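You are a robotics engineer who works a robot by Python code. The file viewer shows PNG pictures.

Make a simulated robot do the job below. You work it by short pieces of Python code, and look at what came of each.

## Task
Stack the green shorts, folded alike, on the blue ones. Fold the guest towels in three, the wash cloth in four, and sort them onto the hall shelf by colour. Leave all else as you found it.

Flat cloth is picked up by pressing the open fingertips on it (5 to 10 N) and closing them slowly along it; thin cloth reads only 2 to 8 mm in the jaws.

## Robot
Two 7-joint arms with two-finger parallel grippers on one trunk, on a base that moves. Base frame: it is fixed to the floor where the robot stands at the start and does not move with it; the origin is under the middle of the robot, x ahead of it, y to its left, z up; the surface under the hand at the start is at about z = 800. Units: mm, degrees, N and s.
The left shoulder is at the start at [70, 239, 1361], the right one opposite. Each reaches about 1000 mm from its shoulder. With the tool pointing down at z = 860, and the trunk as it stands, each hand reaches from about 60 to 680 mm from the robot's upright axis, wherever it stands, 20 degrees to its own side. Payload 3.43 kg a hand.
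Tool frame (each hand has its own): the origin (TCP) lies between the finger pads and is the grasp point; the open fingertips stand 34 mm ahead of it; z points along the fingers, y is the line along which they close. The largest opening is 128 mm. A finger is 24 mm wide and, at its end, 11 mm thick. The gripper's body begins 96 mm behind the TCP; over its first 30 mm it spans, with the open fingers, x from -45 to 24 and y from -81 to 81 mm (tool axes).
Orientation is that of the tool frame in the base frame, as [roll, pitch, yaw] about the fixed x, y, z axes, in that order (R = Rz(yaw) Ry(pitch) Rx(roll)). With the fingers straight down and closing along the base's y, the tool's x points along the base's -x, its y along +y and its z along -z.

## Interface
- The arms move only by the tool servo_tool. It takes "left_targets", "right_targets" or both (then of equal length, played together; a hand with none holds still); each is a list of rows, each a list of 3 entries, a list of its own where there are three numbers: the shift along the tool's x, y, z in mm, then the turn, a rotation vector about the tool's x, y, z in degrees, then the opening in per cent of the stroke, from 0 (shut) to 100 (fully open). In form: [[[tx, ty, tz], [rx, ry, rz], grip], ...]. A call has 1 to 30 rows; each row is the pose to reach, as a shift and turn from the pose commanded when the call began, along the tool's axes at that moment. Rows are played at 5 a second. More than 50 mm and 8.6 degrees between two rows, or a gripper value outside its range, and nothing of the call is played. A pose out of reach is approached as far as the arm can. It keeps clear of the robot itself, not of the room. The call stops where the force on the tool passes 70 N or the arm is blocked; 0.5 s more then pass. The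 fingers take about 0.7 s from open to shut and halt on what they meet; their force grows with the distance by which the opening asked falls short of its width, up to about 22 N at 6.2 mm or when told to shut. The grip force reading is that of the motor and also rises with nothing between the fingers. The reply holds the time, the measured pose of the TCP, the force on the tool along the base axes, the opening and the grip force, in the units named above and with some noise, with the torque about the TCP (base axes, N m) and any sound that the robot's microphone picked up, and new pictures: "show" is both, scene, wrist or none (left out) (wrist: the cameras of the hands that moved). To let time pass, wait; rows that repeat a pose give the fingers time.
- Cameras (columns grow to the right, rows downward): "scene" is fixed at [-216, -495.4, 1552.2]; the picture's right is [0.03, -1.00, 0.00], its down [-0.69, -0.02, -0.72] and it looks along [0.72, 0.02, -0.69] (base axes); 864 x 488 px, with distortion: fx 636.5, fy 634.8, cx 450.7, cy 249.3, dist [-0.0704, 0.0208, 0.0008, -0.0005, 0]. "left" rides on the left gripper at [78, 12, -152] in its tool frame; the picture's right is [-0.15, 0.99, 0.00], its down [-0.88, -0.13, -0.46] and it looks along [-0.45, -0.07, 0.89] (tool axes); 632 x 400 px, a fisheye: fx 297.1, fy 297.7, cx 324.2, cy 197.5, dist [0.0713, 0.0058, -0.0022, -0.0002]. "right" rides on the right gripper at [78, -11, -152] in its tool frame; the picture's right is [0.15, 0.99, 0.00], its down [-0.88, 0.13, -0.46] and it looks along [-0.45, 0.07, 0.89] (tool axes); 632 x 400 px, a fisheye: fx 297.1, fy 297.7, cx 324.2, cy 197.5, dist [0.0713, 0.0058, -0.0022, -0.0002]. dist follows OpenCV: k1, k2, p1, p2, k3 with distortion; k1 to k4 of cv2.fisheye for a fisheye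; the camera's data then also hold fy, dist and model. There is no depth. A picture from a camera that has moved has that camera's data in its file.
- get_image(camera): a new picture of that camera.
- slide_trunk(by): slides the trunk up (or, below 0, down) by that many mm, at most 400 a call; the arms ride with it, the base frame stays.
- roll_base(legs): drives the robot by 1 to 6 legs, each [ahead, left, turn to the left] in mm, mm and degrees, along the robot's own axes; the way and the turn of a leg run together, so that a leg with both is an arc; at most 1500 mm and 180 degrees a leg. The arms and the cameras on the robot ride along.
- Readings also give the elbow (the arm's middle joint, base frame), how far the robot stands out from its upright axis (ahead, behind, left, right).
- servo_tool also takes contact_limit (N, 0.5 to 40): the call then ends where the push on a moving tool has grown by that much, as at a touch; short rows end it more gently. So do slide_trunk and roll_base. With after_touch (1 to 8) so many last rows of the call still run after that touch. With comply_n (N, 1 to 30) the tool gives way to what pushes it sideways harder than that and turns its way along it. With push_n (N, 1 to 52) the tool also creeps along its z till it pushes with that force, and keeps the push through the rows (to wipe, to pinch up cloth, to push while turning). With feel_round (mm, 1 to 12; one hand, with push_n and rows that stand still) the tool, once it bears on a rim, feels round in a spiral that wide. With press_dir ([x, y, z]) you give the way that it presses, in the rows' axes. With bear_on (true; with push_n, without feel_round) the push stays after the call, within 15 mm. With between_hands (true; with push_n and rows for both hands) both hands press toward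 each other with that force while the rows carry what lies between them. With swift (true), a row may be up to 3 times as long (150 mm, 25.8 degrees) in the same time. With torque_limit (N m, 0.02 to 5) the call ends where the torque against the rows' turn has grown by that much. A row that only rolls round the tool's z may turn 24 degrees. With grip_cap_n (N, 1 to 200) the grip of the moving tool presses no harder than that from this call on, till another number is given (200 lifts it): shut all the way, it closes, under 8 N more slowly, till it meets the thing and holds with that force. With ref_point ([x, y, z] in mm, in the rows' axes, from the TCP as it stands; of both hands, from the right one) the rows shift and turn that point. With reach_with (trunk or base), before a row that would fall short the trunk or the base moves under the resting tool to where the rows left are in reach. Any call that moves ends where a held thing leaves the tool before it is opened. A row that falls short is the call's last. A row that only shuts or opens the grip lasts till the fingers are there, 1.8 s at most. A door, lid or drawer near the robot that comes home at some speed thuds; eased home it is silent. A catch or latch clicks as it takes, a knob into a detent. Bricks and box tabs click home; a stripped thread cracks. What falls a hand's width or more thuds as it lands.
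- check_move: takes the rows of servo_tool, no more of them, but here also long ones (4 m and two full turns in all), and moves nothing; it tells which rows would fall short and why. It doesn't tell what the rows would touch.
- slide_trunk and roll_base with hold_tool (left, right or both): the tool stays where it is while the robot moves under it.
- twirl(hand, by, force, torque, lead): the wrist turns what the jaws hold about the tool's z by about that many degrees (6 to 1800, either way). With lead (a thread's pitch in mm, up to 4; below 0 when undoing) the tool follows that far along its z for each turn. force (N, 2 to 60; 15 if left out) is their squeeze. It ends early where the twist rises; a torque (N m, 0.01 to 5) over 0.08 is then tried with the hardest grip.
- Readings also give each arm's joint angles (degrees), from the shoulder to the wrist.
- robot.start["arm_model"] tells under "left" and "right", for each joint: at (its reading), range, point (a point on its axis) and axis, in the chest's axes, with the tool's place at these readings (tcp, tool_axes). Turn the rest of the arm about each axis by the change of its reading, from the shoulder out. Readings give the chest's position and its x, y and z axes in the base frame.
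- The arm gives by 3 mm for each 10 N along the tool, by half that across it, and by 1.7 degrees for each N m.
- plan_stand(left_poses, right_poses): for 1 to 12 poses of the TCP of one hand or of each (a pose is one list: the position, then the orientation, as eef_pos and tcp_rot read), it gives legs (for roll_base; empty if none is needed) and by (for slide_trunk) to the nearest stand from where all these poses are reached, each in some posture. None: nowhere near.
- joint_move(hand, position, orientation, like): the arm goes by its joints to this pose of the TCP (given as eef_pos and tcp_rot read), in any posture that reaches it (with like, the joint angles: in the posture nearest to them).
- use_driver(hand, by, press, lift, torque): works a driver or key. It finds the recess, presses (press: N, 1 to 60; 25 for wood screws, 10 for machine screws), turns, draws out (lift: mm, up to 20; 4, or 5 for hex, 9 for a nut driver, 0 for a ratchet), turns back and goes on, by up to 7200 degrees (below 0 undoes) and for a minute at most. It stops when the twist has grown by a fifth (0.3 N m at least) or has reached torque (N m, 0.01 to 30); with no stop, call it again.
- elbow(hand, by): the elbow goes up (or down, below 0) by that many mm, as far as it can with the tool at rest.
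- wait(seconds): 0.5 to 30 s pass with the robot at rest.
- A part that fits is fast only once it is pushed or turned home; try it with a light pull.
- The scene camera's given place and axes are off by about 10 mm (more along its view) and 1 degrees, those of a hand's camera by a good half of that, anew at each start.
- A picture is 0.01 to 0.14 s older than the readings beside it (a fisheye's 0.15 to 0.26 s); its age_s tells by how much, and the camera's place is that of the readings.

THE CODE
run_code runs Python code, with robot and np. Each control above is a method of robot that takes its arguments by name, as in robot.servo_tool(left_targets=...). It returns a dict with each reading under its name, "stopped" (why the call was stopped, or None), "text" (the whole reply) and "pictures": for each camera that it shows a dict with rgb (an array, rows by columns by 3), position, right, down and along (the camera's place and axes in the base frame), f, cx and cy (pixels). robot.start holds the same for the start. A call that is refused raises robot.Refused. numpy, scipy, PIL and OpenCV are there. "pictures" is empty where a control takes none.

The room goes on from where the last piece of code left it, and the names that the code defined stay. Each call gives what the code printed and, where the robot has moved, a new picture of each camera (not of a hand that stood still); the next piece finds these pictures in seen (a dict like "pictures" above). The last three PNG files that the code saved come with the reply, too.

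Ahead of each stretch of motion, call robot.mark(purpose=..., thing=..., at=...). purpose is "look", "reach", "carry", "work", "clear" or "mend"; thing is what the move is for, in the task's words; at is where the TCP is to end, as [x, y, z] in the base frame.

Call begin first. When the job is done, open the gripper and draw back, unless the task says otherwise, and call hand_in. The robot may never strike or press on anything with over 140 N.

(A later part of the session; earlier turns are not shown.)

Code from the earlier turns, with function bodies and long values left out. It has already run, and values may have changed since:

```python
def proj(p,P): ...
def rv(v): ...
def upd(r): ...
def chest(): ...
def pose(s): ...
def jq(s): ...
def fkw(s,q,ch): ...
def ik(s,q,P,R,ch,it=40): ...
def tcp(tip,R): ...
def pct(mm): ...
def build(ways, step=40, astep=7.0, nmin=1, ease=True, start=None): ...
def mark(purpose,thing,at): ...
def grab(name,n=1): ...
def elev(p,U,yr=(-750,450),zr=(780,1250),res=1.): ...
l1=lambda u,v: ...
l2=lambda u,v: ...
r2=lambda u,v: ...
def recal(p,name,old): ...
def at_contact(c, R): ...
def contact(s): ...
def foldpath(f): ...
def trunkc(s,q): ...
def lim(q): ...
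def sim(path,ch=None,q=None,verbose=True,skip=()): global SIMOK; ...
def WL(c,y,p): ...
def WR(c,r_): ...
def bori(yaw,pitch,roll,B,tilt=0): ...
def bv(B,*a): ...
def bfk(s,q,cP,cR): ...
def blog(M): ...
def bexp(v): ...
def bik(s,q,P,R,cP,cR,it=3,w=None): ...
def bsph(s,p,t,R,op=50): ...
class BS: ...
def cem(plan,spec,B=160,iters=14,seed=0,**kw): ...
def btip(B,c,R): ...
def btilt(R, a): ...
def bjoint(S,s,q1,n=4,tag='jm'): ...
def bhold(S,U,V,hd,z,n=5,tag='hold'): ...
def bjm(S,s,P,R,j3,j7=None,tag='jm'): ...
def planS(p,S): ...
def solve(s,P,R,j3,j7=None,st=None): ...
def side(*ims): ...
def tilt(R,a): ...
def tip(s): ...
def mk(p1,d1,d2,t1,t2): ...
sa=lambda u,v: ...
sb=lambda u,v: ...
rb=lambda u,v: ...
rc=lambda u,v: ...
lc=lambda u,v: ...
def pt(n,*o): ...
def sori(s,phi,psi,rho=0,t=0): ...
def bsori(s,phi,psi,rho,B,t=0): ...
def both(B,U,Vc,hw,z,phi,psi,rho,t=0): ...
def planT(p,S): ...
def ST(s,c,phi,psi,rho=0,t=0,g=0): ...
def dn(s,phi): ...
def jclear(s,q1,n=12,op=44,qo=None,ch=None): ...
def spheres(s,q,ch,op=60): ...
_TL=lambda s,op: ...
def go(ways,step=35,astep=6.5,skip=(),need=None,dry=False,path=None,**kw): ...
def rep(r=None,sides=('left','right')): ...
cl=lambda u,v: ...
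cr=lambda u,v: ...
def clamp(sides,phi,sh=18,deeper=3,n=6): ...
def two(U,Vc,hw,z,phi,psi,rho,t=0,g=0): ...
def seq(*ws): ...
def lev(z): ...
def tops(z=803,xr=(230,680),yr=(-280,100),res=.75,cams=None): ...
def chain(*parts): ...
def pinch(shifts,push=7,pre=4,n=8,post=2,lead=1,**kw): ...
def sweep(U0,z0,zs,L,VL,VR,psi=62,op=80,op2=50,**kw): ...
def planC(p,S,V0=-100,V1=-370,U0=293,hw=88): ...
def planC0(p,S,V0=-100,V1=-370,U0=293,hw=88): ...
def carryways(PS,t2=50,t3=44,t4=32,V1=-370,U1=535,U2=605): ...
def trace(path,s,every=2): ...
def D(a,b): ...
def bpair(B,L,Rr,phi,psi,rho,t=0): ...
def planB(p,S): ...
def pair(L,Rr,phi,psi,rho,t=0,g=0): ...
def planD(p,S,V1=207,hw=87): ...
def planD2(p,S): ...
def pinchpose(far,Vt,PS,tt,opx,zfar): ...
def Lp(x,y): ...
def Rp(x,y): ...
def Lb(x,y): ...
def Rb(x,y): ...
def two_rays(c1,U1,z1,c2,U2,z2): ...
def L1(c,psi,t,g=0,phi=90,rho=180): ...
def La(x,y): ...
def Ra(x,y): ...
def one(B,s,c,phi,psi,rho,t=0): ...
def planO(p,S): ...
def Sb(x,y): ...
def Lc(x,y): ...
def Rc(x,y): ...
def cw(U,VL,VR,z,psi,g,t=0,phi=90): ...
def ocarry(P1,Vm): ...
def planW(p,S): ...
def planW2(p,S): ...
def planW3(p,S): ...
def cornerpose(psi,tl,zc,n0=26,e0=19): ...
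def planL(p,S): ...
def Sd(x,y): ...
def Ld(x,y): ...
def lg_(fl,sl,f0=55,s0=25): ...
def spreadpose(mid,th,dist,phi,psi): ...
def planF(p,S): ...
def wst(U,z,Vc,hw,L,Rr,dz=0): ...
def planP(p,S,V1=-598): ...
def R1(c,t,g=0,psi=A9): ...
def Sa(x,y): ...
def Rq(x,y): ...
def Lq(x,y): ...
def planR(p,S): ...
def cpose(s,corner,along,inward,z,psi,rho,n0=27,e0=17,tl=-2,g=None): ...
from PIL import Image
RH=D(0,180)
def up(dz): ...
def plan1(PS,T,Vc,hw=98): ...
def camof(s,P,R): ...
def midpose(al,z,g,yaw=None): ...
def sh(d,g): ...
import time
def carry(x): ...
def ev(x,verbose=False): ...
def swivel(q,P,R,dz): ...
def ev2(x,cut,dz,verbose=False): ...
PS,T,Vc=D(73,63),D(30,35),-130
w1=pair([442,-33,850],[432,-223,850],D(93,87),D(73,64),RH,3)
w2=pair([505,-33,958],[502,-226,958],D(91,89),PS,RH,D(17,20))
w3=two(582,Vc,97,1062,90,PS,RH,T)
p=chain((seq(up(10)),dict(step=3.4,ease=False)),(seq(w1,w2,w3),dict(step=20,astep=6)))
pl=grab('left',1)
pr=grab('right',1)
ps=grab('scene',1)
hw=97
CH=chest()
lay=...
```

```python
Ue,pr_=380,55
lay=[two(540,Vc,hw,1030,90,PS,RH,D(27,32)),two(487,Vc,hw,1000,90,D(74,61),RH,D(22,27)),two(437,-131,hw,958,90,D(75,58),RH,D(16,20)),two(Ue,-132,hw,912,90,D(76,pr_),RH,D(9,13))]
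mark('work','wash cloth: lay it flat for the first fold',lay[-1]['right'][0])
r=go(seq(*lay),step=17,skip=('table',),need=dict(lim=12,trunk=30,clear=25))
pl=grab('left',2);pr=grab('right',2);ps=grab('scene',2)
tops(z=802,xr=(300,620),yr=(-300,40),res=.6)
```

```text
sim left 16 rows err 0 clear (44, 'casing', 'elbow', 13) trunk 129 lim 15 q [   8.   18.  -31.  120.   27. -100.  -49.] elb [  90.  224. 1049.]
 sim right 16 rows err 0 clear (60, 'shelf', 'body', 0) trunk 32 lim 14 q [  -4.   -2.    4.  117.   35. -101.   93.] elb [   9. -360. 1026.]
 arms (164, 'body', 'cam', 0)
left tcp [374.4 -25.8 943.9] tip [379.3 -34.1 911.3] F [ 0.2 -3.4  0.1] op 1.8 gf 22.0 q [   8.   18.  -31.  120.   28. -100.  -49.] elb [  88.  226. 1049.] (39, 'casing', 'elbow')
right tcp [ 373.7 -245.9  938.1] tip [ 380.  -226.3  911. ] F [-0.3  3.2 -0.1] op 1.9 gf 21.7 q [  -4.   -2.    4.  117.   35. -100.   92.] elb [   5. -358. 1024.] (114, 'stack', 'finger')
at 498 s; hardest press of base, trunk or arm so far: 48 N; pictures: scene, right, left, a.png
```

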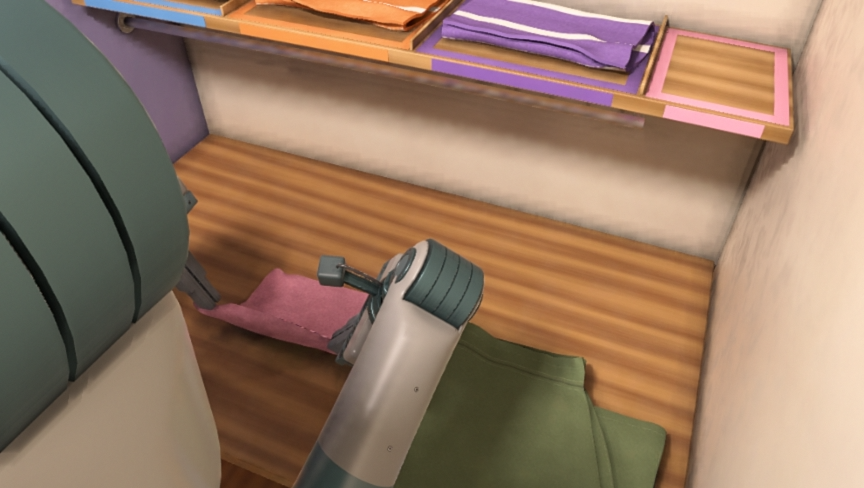

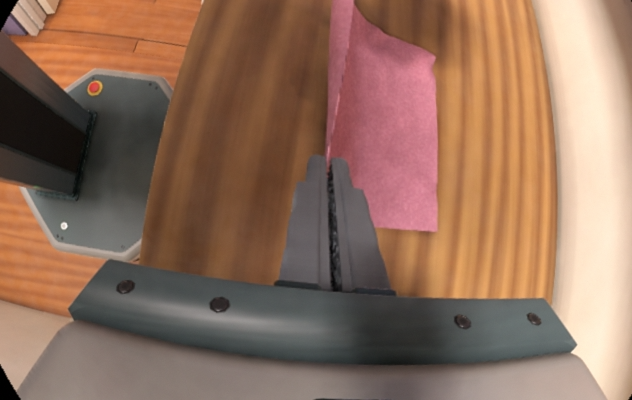

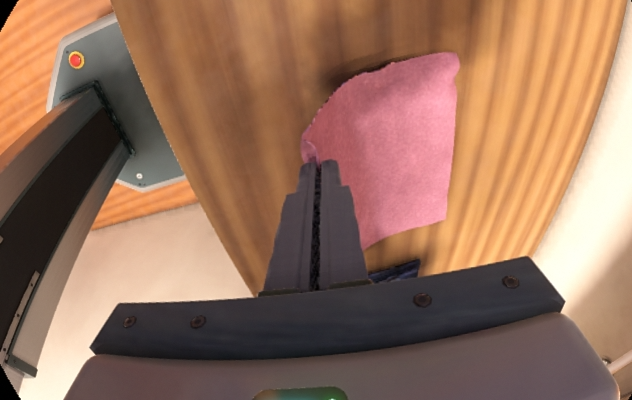

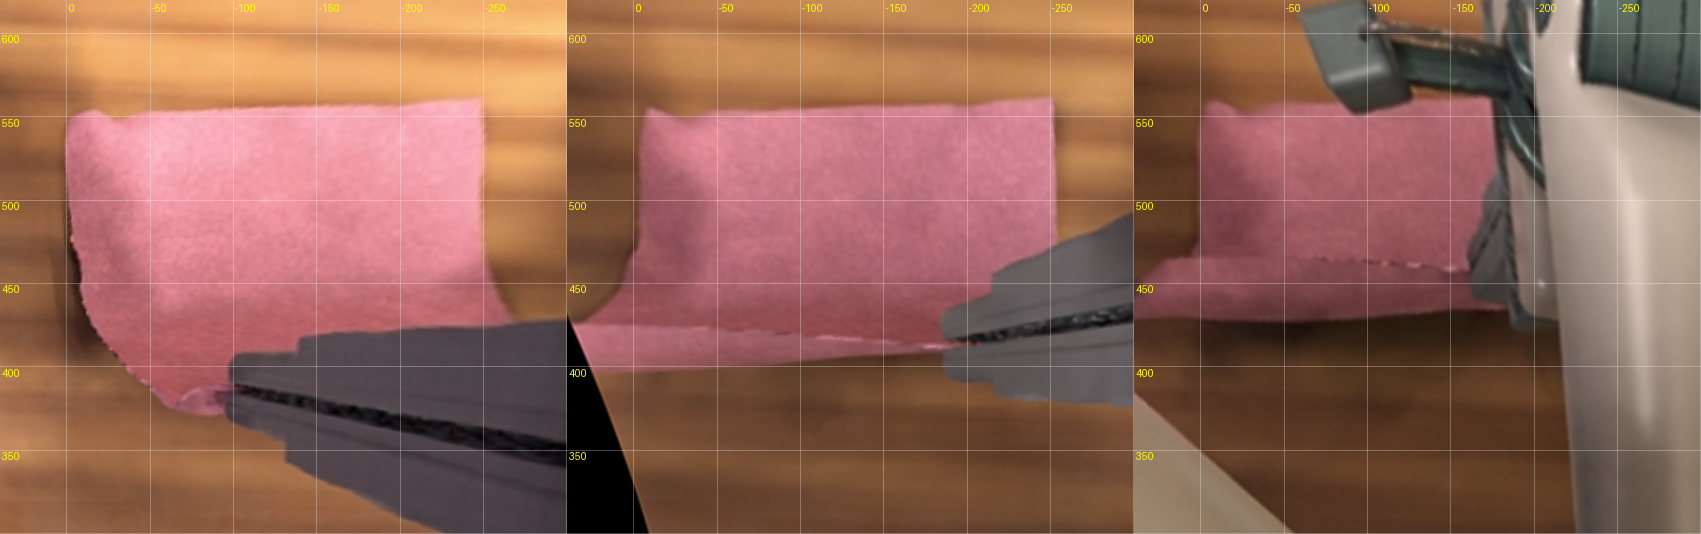

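```python
fw=[two(D(420,424),-131,hw,912,90,D(76,56),RH,D(8,10)),
    two(D(463,470),-130,hw,898,90,D(75,58),RH,D(6,6)),
    two(D(505,514),-129,hw,863,90,D(74,60),RH,D(2,2)),
    two(D(533,543),-128.5,hw,D(817,819),90,D(73,61),RH,D(-4,-4))]
mark('work','wash cloth: fold in half',fw[-1]['right'][0])
r=go(seq(*fw),step=17,skip=('table',),need=dict(lim=12,trunk=28,clear=25))
pl=grab('left',2);pr=grab('right',2);ps=grab('scene',2)
tops(z=804,xr=(380,620),yr=(-300,40),res=.6)
```

```text
sim left 14 rows err 0 clear (44, 'casing', 'elbow', 0) trunk 130 lim 15 q [ 29.   9. -29.  68.  38. -88. -67.] elb [ 234.  164. 1097.]
 sim right 14 rows err 0 clear (67, 'stack', 'body', 13) trunk 34 lim 12 q [ 27.  -1.   0.  64.  28. -93.  92.] elb [ 223. -359. 1087.]
 arms (174, 'body', 'cam', 10)
left tcp [533.3 -20.8 851.4] tip [531.2 -30.9 819. ] F [ 0.1 -4.6 -0.3] op 1.8 gf 22.2 q [ 28.  10. -28.  71.  38. -89. -67.] elb [ 227.  167. 1092.] (64, 'shelf', 'wrist')
right tcp [ 542.9 -242.7  849.2] tip [ 540.7 -226.2  819.5] F [-0.5  4.7 -0.3] op 1.9 gf 22.1 q [ 26.  -2.   0.  66.  28. -94.  93.] elb [ 220. -360. 1082.] (70, 'stack', 'body')
at 501 s; hardest press of base, trunk or arm so far: 48 N; pictures: scene, right, left, a.png
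```

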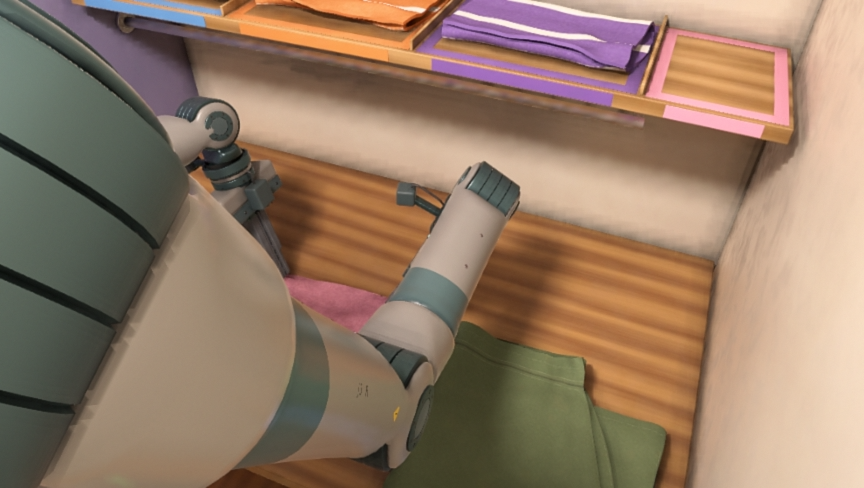

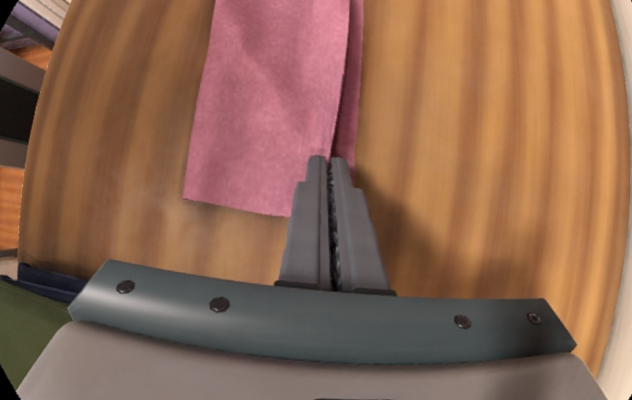

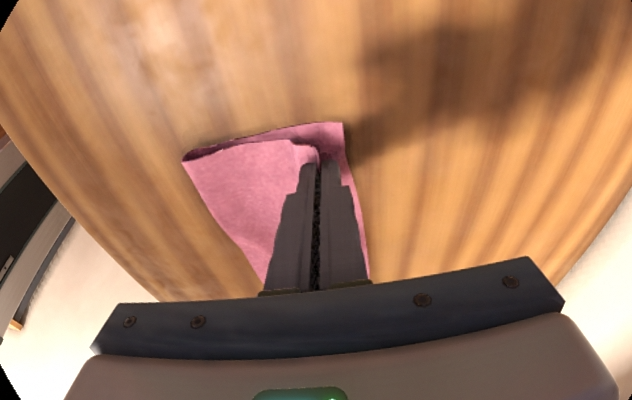

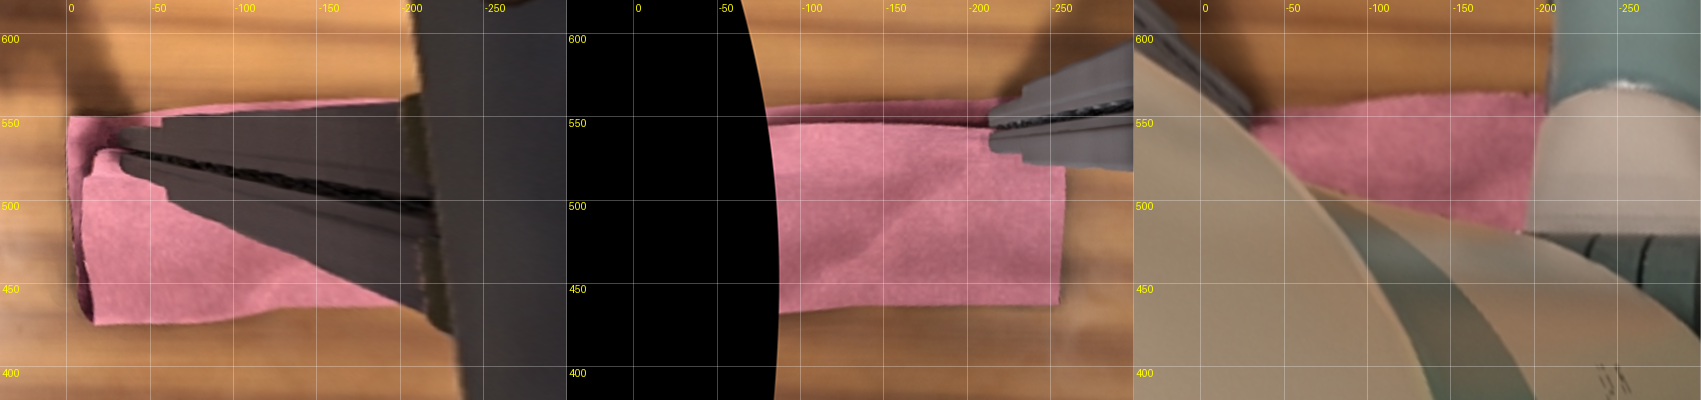

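```python
op=40
CE=dict(corner=(425,-6),along=(.999,.03),inward=(.03,-.999))
def endpose(z,g=None,psi=84): return cpose('left',z=z,psi=psi,rho=0,n0=31,e0=52,tl=-4,g=g,**CE)
RS=ST('right',[385,-262,885],90,56,180,12,pct(44))
Lh=endpose(838)
w1={'left':ST('left',[548,-22,858],70,76,0,0,pct(34)),'right':ST('right',[540,-235,865],90,59,180,0,pct(36))}
w2={'left':Lh,'right':RS}
def lrot(V,z,lean,t,U=490,g=0):
    R=rv([0,-t,0])@rv([lean,0,0])@sori('left',-2,84,0); return (tcp([U,V,z],R),R,g)
fo=[lrot(-45,850,0,2),lrot(-85,893,0,6),lrot(-128,903,0,7),lrot(-175,888,2,5),lrot(-213,852,5,2),lrot(-230,820,8,0)]
p=chain((seq(sh([2,4,0],0)),dict(step=5,ease=False)),(seq(sh([10,4,2],pct(24)),sh([22,4,14],pct(30))),dict(step=6,ease=False)),(seq(w1,w2),dict(step=25,astep=7.5)))
sim(p,skip=('table',))
p=chain((seq(w1,w2),dict(step=25,astep=7.5)),(seq({'left':endpose(805),'right':RS}),dict(step=12)),(seq(*[{'left':f,'right':RS} for f in fo]),dict(step=17)))
sim(p,skip=('table',)); trace(p,'left',3)
print(fo[-1][1][:,2],Lh[1])
c=camof('right',*RS[:2]); print(c['position'].round(),[np.round(proj(c,np.array(x,float))) for x in([425,-6,803],[551,-2,803],[437,-255,803],[560,-252,803],[490,-128,900])])
```

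```text
sim left 20 rows err 0 clear (39, 'shelf', 'wrist', 5) trunk 70 lim 16 q [ 14.  -4. -11.  92.   1. -99.  14.] elb [ 135.   70. 1046.]
 sim right 20 rows err 0 clear (48, 'shelf', 'wrist', 7) trunk 47 lim 14 q [ -3.   0.   7. 112.  36. -99.  89.] elb [  12. -376. 1025.]
 arms (176, 'body', 'cam', 0)
 sim left 37 rows err 0 clear (54, 'shelf', 'wrist', 1) trunk 24 lim 0 q [ 24. -23. -29.  59. -17. -91.  37.] elb [ 189.  -71. 1110.]
 sim right 37 rows err 0 clear (56, 'shelf', 'wrist', 2) trunk 47 lim 15 q [ -3.   0.   7. 112.  36. -99.  89.] elb [  12. -376. 1025.]
 arms (23, 'fore', 'cam', 36)
0 [535. -29. 828.] [ 28.  10. -27.  73.  37. -90. -63.] 25
3 [548. -22. 858.] [ 25.   8. -24.  82.  27. -92. -42.] 23
6 [543. -19. 857.] [ 23.   5. -20.  84.  19. -94. -23.] 21
9 [527. -17. 852.] [ 19.   1. -16.  87.  11. -97.  -6.] 18
12 [496. -15. 842.] [ 15.  -4. -12.  91.   2. -99.  11.] 16
15 [489. -15. 823.] [ 13.  -4. -11.  89.   1. -96.  14.] 19
18 [489. -19. 813.] [ 13.  -5. -12.  88.  -0. -95.  14.] 18
21 [490. -47. 853.] [  14.   -7.  -16.   92.   -6. -100.   18.] 15
24 [490. -81. 891.] [  14.  -10.  -19.   97.   -9. -102.   20.] 13
27 [ 490. -128.  903.] [  14.  -14.  -23.   95.  -13. -102.   23.] 9
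30 [ 490. -175.  888.] [  16.  -18.  -25.   86.  -16. -100.   26.] 5
33 [ 490. -211.  855.] [ 20. -21. -26.  73. -18. -96.  31.] 2
36 [ 490. -230.  820.] [ 24. -23. -29.  59. -17. -91.  37.] 0
[ 0.10446479  0.14202318 -0.98433557] [[-0.9938549  -0.02994338  0.10656374]
 [-0.03714032  0.99711455 -0.0662055 ]
 [-0.10427384 -0.06975647 -0.99209929]]
[ 333. -301. 1076.] [array([361.,  -8.]), array([444.,  24.]), array([350., 190.]), array([448., 204.]), array([459.,  48.])]
at 501 s; hardest press of base, trunk or arm so far: 48 N; pictures: none, as the robot has not moved
```

```python
def swivel(q,P,R,dz,s='right'):
    q=q.copy(); z0=fkw(s,q,CH)[0][3][2]
    for i in range(300):
        q2=q.copy(); q2[1]+=np.sign(dz)*.4
        q2,_=ik(s,q2,P,R,CH); q=q2
        if (fkw(s,q,CH)[0][3][2]-z0)*np.sign(dz)>=abs(dz): break
    return q
CH=chest()
RS=ST('right',[365,-285,895],90,56,180,16,pct(44))
w2={'left':Lh,'right':RS}
q=sim(build(seq(w1,w2),step=25,astep=7.5),skip=('table',))
for dz in (10,20,30):
    ql=swivel(q['left'],*Lh[:2],dz,'left'); print(dz,ql.round(),fkw('left',ql,CH)[0][3].round())
    st={'left':Lh[:2],'right':RS[:2]}
    fo=[lrot(-45,850,-3,2),lrot(-85,893,-6,6),lrot(-128,903,-6,7),lrot(-175,888,-4,5),lrot(-213,852,-2,2),lrot(-230,820,0,0)]
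    p=build(seq({'left':endpose(805),'right':RS},*[{'left':f,'right':RS} for f in fo]),step=17,start=st)
    sim(p,q={'left':ql,'right':q['right']},skip=('table',))
```

```text
sim left 14 rows err 0 clear (54, 'shelf', 'wrist', 1) trunk 69 lim 16 q [ 14.  -4. -11.  92.   1. -99.  14.] elb [ 135.   70. 1046.]
 sim right 14 rows err 0 clear (52, 'stack', 'finger', 13) trunk 51 lim 15 q [ -8.   2.  10. 117.  39. -98.  86.] elb [ -21. -388. 1026.]
 arms (179, 'body', 'cam', 0)
10 [ 18.   8. -27.  92.  16. -97.  30.] [ 161.  152. 1056.]
 sim left 22 rows err 0 clear (89, 'stack', 'finger', 21) trunk 56 lim 9 q [ 26. -14. -39.  66.   2. -90.  42.] elb [ 203.  -13. 1094.]
 sim right 22 rows err 0 clear (52, 'stack', 'finger', 2) trunk 51 lim 17 q [ -8.   2.  10. 117.  39. -98.  86.] elb [ -21. -388. 1026.]
 arms (70, 'body', 'finger', 21)
20 [ 20.  12. -34.  92.  21. -95.  36.] [ 176.  180. 1066.]
 sim left 22 rows err 0 clear (89, 'casing', 'elbow', 0) trunk 68 lim 12 q [ 28. -11. -45.  66.   8. -90.  47.] elb [ 218.    4. 1097.]
 sim right 22 rows err 0 clear (52, 'stack', 'finger', 2) trunk 51 lim 17 q [ -8.   2.  10. 117.  39. -98.  86.] elb [ -21. -388. 1026.]
 arms (70, 'body', 'finger', 21)
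30 [ 22.  14. -37.  92.  23. -94.  38.] [ 182.  192. 1072.]
 sim left 22 rows err 0 clear (77, 'casing', 'elbow', 0) trunk 72 lim 13 q [ 29. -10. -47.  66.  10. -90.  49.] elb [ 225.   11. 1099.]
 sim right 22 rows err 0 clear (52, 'stack', 'finger', 2) trunk 51 lim 17 q [ -8.   2.  10. 117.  39. -98.  86.] elb [ -21. -388. 1026.]
 arms (70, 'body', 'finger', 21)
at 501 s; hardest press of base, trunk or arm so far: 48 N; pictures: none, as the robot has not moved
```

```python
mark('clear','wash cloth',sh([22,4,14],0)['right'][0])
p=chain((seq(sh([2,4,0],0)),dict(step=5,ease=False)),(seq(sh([10,4,2],pct(24)),sh([22,4,14],pct(30))),dict(step=6,ease=False)))
r=go(None,path=p,skip=('table',),need=dict(lim=12,trunk=30,clear=25))
mark('reach','wash cloth: left end of the half-folded strip',Lh[0])
r=go(seq(w1,w2),step=25,astep=7.5,skip=('table',),need=dict(lim=12,trunk=30,clear=25))
r=robot.elbow(hand='left',by=28); upd(r); rep(r)
pl=grab('left',3);pr=grab('right',3);ps=grab('scene',2)
tops(z=804,xr=(380,620),yr=(-300,60),res=.6)
side(Image.fromarray(pl['rgb'].astype('uint8')),Image.fromarray(pr['rgb'].astype('uint8'))).resize((1896,600),Image.BICUBIC).save('b.png')
```

```text
sim left 6 rows err 0 clear (39, 'shelf', 'wrist', 5) trunk 137 lim 25 q [ 32.   9. -28.  67.  39. -90. -68.] elb [ 250.  163. 1106.]
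 sim right 6 rows err 0 clear (51, 'shelf', 'wrist', 5) trunk 100 lim 21 q [ 30.  -2.   0.  61.  27. -94.  92.] elb [ 243. -357. 1098.]
 arms (176, 'body', 'cam', 0)
left tcp [557.7 -17.7 862.9] tip [555.7 -27.5 830.4] F [-0.9  1.4 -0.4] op 30.3 gf 0.2 q [ 32.   9. -28.  68.  38. -90. -68.] elb [ 247.  162. 1105.] (39, 'shelf', 'wrist')
right tcp [ 568.5 -241.3  861.6] tip [ 566.4 -225.   831.8] F [ 0.2  0.4 -1. ] op 29.3 gf 0.0 q [ 29.  -2.   0.  62.  27. -94.  93.] elb [ 240. -361. 1096.] (50, 'shelf', 'wrist')
 sim left 14 rows err 0 clear (40, 'shelf', 'wrist', 0) trunk 69 lim 16 q [ 14.  -4. -12.  92.   1. -99.  14.] elb [ 135.   71. 1046.]
 sim right 14 rows err 0 clear (48, 'shelf', 'wrist', 0) trunk 50 lim 14 q [ -7.   1.  10. 117.  39. -98.  86.] elb [ -20. -386. 1025.]
 arms (179, 'body', 'cam', 0)
left tcp [485.5 -10.9 874.4] tip [488.9 -13.2 840.6] F [-0.2 -0.3  0. ] op 39.2 gf 0.2 q [  14.   -4.  -11.   92.    1. -100.   14.] elb [ 134.   71. 1044.] (124, 'shelf', 'wrist')
right tcp [ 355.5 -302.9  924.2] tip [ 363.1 -283.9  897.1] F [-0.3  0.4 -0.1] op 44.4 gf 0.0 q [ -8.   2.   9. 118.  39. -98.  87.] elb [ -22. -389. 1027.] (58, 'stack', 'finger')
left tcp [485.8  -8.2 874.6] tip [489.3 -10.5 840.9] F [-0.8 -0.1  0.7] op 39.2 gf 0.0 q [ 21.  14. -36.  92.  23. -94.  38.] elb [ 179.  193. 1069.] (73, 'casing', 'elbow')
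right tcp [ 356.1 -302.8  925.5] tip [ 363.7 -283.8  898.4] F [-0.4 -0.3 -0.2] op 44.4 gf 0.0 q [ -8.   2.   9. 118.  39. -98.  87.] elb [ -24. -389. 1029.] (58, 'stack', 'finger')
at 508 s; hardest press of base, trunk or arm so far: 48 N; pictures: scene, right, left, a.png, b.png
```

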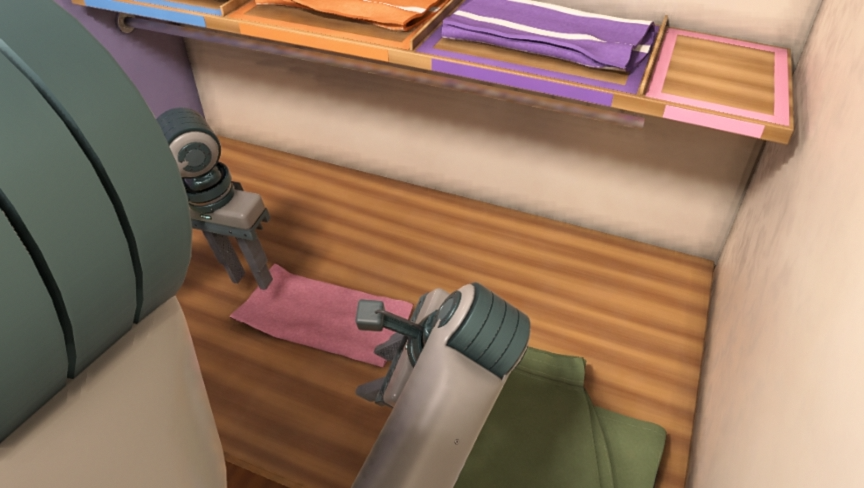

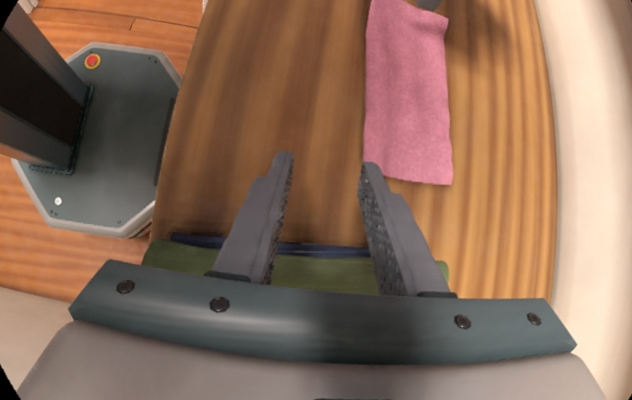

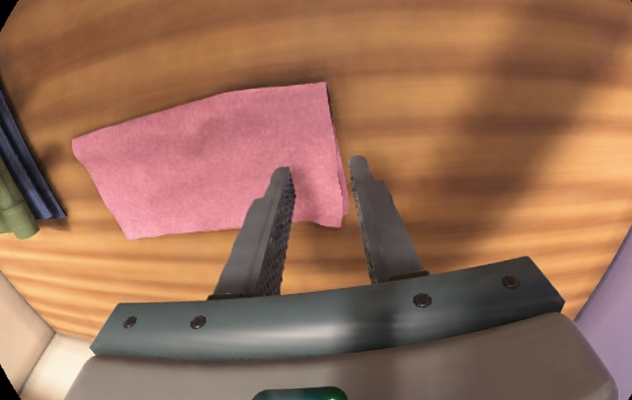

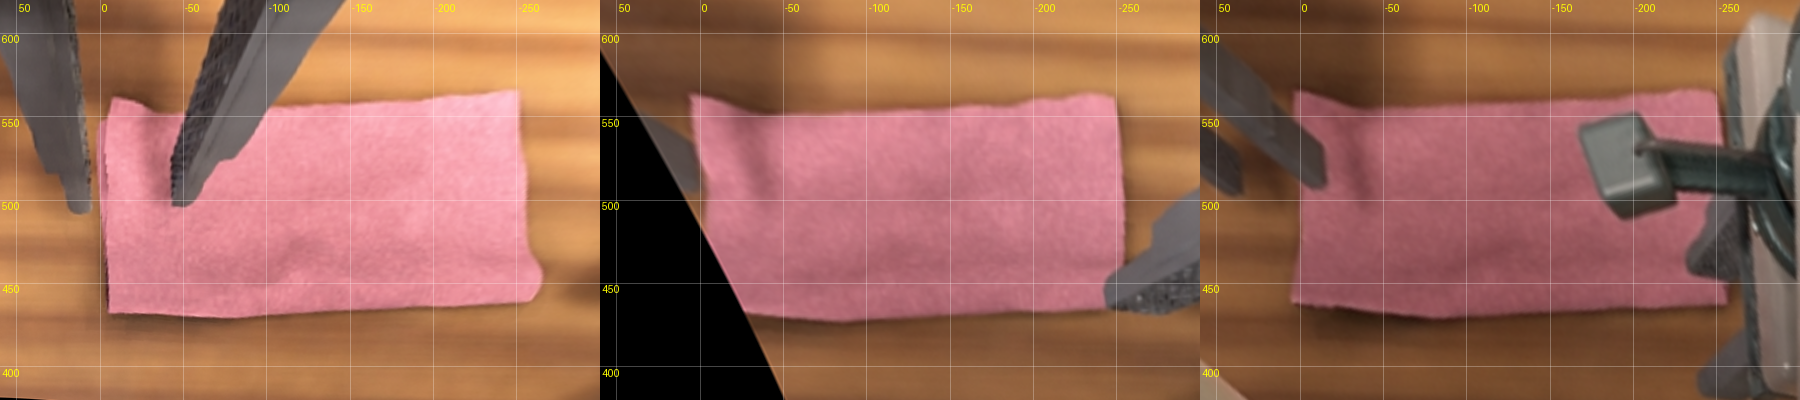

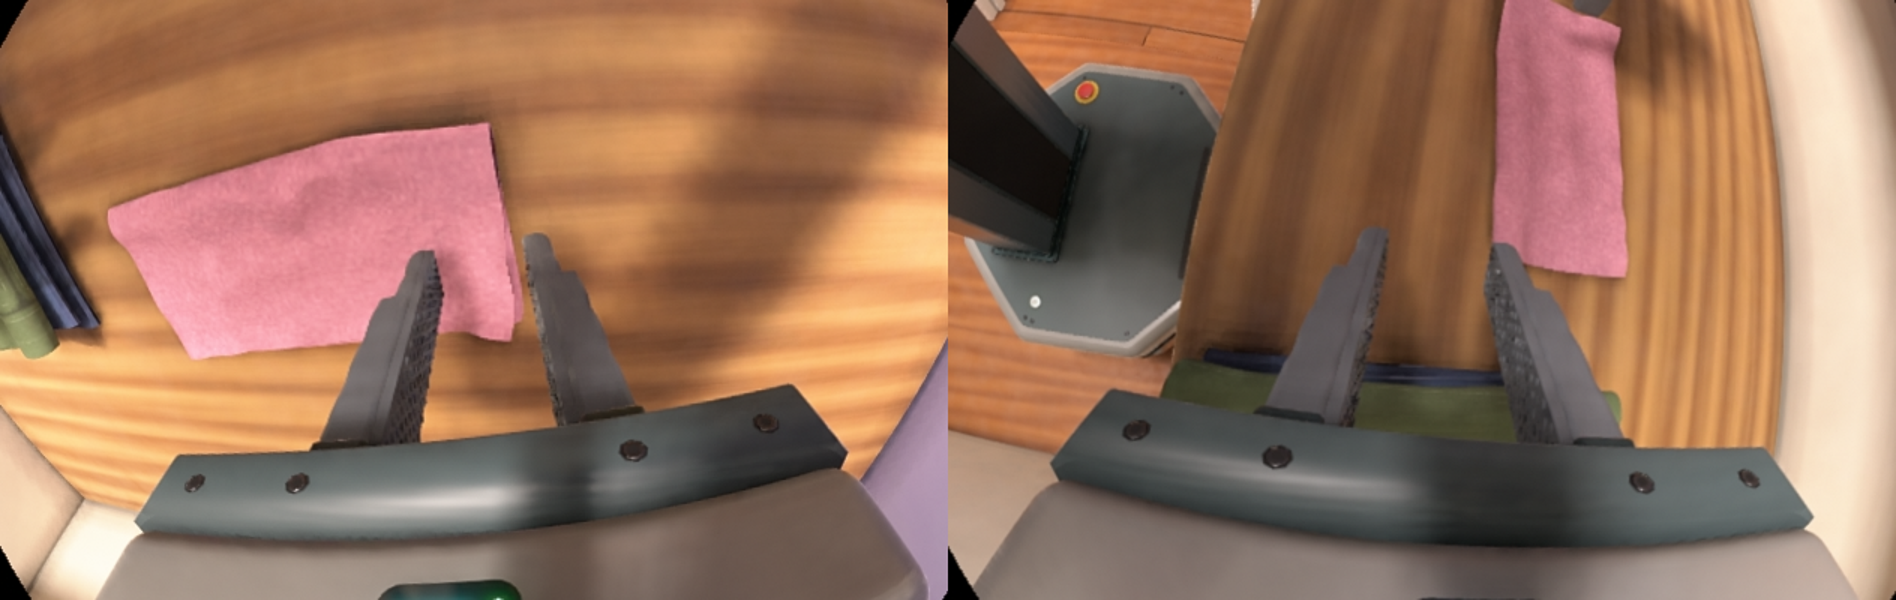

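```python
CE=dict(corner=(431,-1.5),along=(1,0.0),inward=(0,-1))
def endpose(z,g=None,psi=84): return cpose('left',z=z,psi=psi,rho=0,n0=30,e0=52,tl=-4,g=g,**CE)
w={'left':endpose(807)}
mark('reach','wash cloth: pinch the left end for the second fold',w['left'][0])
r=go(seq(w),step=12,skip=('table',),need=dict(lim=12,trunk=25))
r=pinch({'left':np.array([0,-18.,0])},push=7,n=9,pre=4,post=5)
print(contact('left'))
pl=grab('left',2);pr=grab('right',2);ps=grab('scene',2)
b=Image.fromarray(pl['rgb'].astype('uint8')).crop((160,30,420,270)).resize((867,800),Image.BICUBIC)
c=Image.fromarray(ps['rgb'].astype('uint8')).crop((200,230,350,360)).resize((923,800),Image.BICUBIC)
side(b,c).save('b.png')
```

```text
sim left 4 rows err 0 clear (76, 'casing', 'elbow', 0) trunk 131 lim 22 q [ 22.  13. -37.  86.  23. -89.  35.] elb [ 181.  188. 1071.]
 arms (222, 'body', 'finger', 3)
left tcp [490.4 -10.9 841.4] tip [493.9 -13.3 807.7] F [ 0.6  0.  -0.2] op 39.2 gf 0.1 q [ 21.  13. -36.  87.  23. -89.  35.] elb [ 178.  186. 1067.] (79, 'casing', 'elbow')
left tcp [491.1 -27.9 836.5] tip [494.6 -30.2 802.8] F [-0.   1.9  7.8] op 4.4 gf 7.3 q [ 22.  11. -37.  85.  21. -88.  35.] elb [ 182.  172. 1071.] (94, 'casing', 'elbow')
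[482.69538101 -30.28455129 801.52491123]
at 518 s; hardest press of base, trunk or arm so far: 48 N; pictures: scene, left, b.png
```

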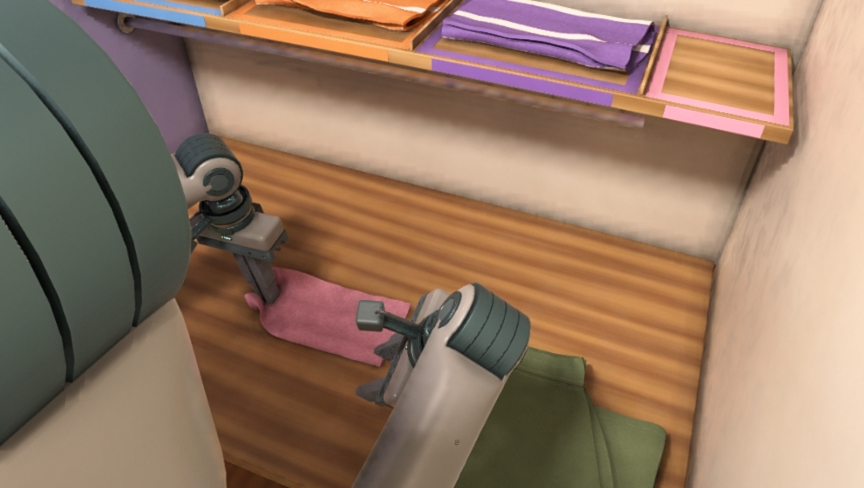

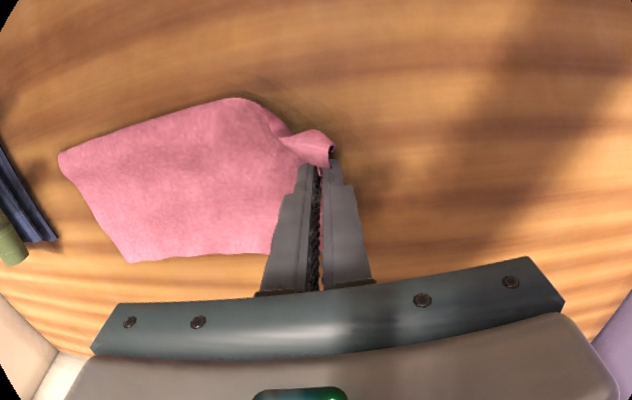

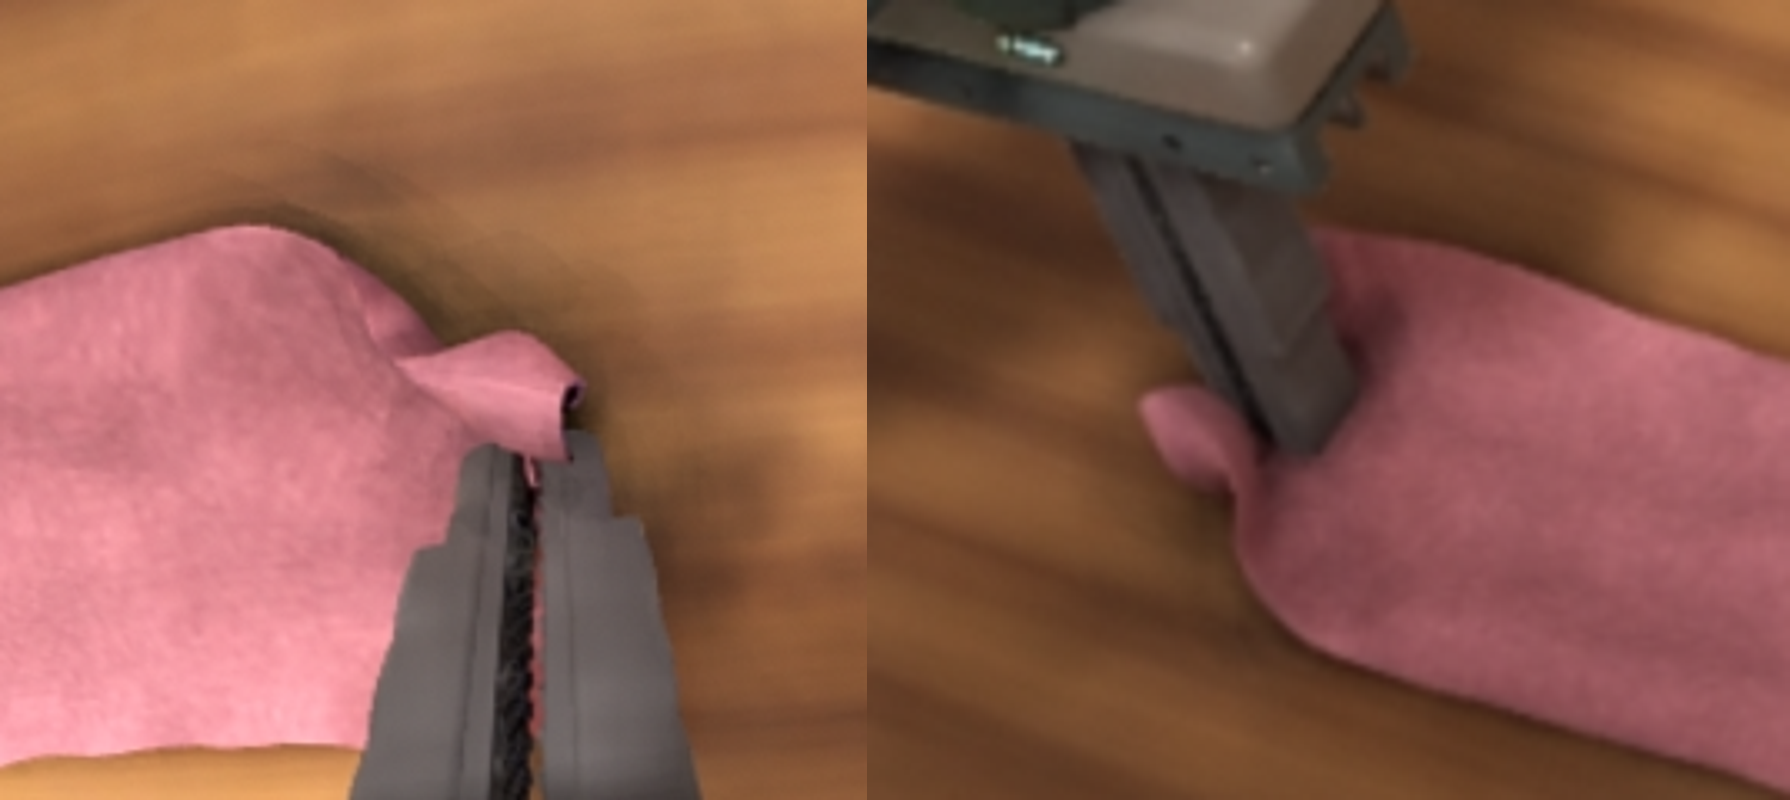

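```python
def lrot(V,z,lean,t,U=494,g=0):
    R=rv([0,-t,0])@rv([lean,0,0])@sori('left',0,84,0); return (tcp([U,V,z],R),R,g)
P,R=pose('left'); print(R[:,2],lrot(0,0,-4,0)[1][:,2])
mark('work','wash cloth: second fold',lrot(-228,820,0,0)[0])
p=chain(({'left':[(P+[0,0,10],R,0)]},dict(step=3.4,ease=False)),({'left':[lrot(-42,842,-4,1)]},dict(step=7,ease=False)))
r=go(None,path=p,skip=('table',),need=dict(lim=12,trunk=25))
pl=grab('left',2);pr=grab('right',2);ps=grab('scene',2)
b=Image.fromarray(pl['rgb'].astype('uint8')).crop((160,30,420,270)).resize((867,800),Image.BICUBIC)
c=Image.fromarray(ps['rgb'].astype('uint8')).crop((200,230,350,360)).resize((923,800),Image.BICUBIC)
side(b,c).save('b.png')
```

```text
[ 0.10279129 -0.06765689 -0.99239936] [ 0.10452846 -0.06937434 -0.99209929]
 sim left 8 rows err 0 clear (95, 'casing', 'elbow', 1) trunk 126 lim 22 q [ 23.  11. -37.  90.  21. -93.  37.] elb [ 186.  170. 1072.]
 arms (204, 'body', 'finger', 6)
left tcp [490.4 -41.2 873.2] tip [494.5 -43.6 839.5] F [-1.2 -0.7  0.8] op 4.4 gf 7.3 q [ 22.  11. -37.  90.  21. -94.  37.] elb [ 186.  170. 1070.] (96, 'casing', 'elbow')
at 520 s; hardest press of base, trunk or arm so far: 48 N; pictures: scene, left, b.png
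```

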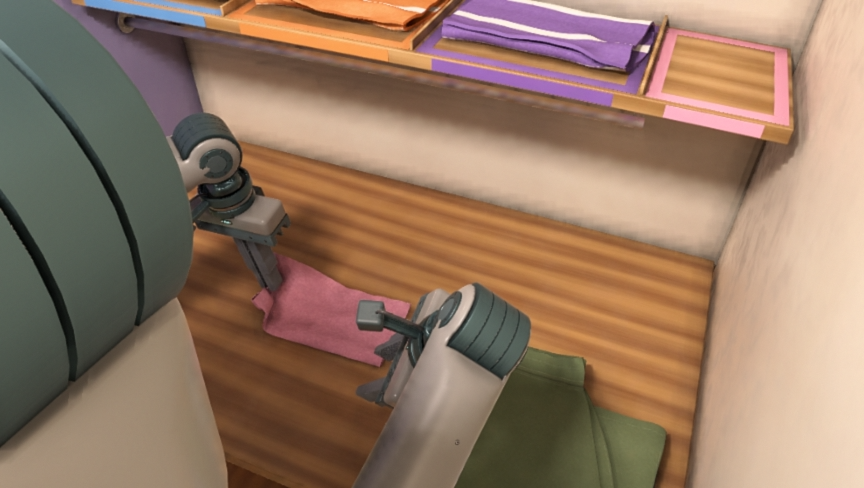

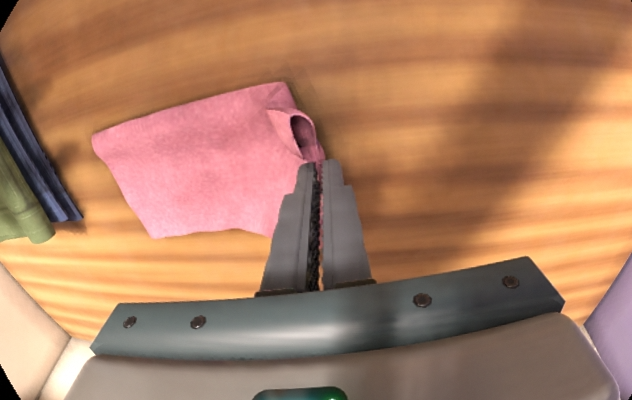

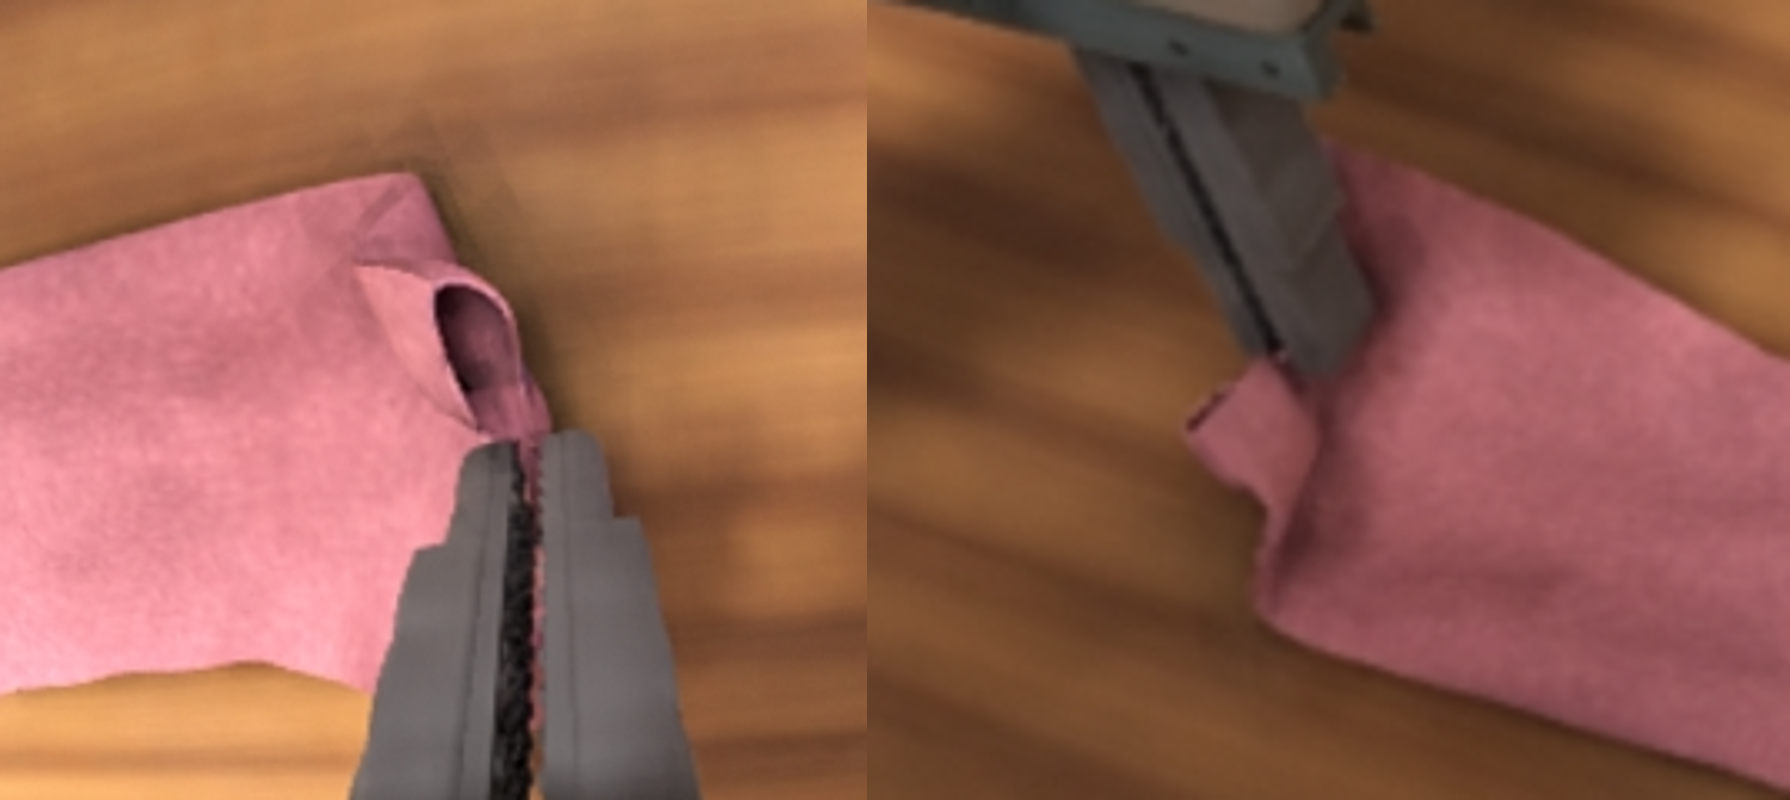

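```python
fo=[lrot(-80,880,-5,5),lrot(-128,896,-5,6),lrot(-175,884,-3,5),lrot(-210,852,0,2),lrot(-225,820,4,0,U=498)]
fo=[lrot(-80,880,-5,5,U=495),lrot(-128,896,-5,6,U=496),lrot(-175,884,-3,5,U=498),lrot(-210,852,0,2,U=500),lrot(-225,822,3,0,U=501)]
r=go({'left':fo},step=13,skip=('table',),need=dict(lim=11,trunk=25,arms=30))
pl=grab('left',2);pr=grab('right',2);ps=grab('scene',2)
b=Image.fromarray(pl['rgb'].astype('uint8')).crop((230,30,490,270)).resize((758,700),Image.BICUBIC)
a=Image.fromarray(pr['rgb'].astype('uint8')).crop((320,40,520,240)).resize((700,700),Image.BICUBIC)
side(b,a).save('b.png')
tops(z=805,xr=(380,620),yr=(-320,-60),res=.45)
```

```text
sim left 20 rows err 0 clear (93, 'stack', 'finger', 19) trunk 73 lim 11 q [ 31. -12. -47.  62.   9. -90.  46.] elb [ 235.    1. 1111.]
 arms (72, 'cam', 'finger', 19)
left tcp [ 498.  -226.3  856.5] tip [ 501.5 -224.7  822.7] F [-0.9 -0.7 -0.3] op 4.3 gf 7.2 q [ 30. -11. -46.  64.   8. -91.  46.] elb [ 229.   -1. 1106.] (92, 'stack', 'finger')
at 524 s; hardest press of base, trunk or arm so far: 48 N; pictures: scene, left, b.png, a.png
```

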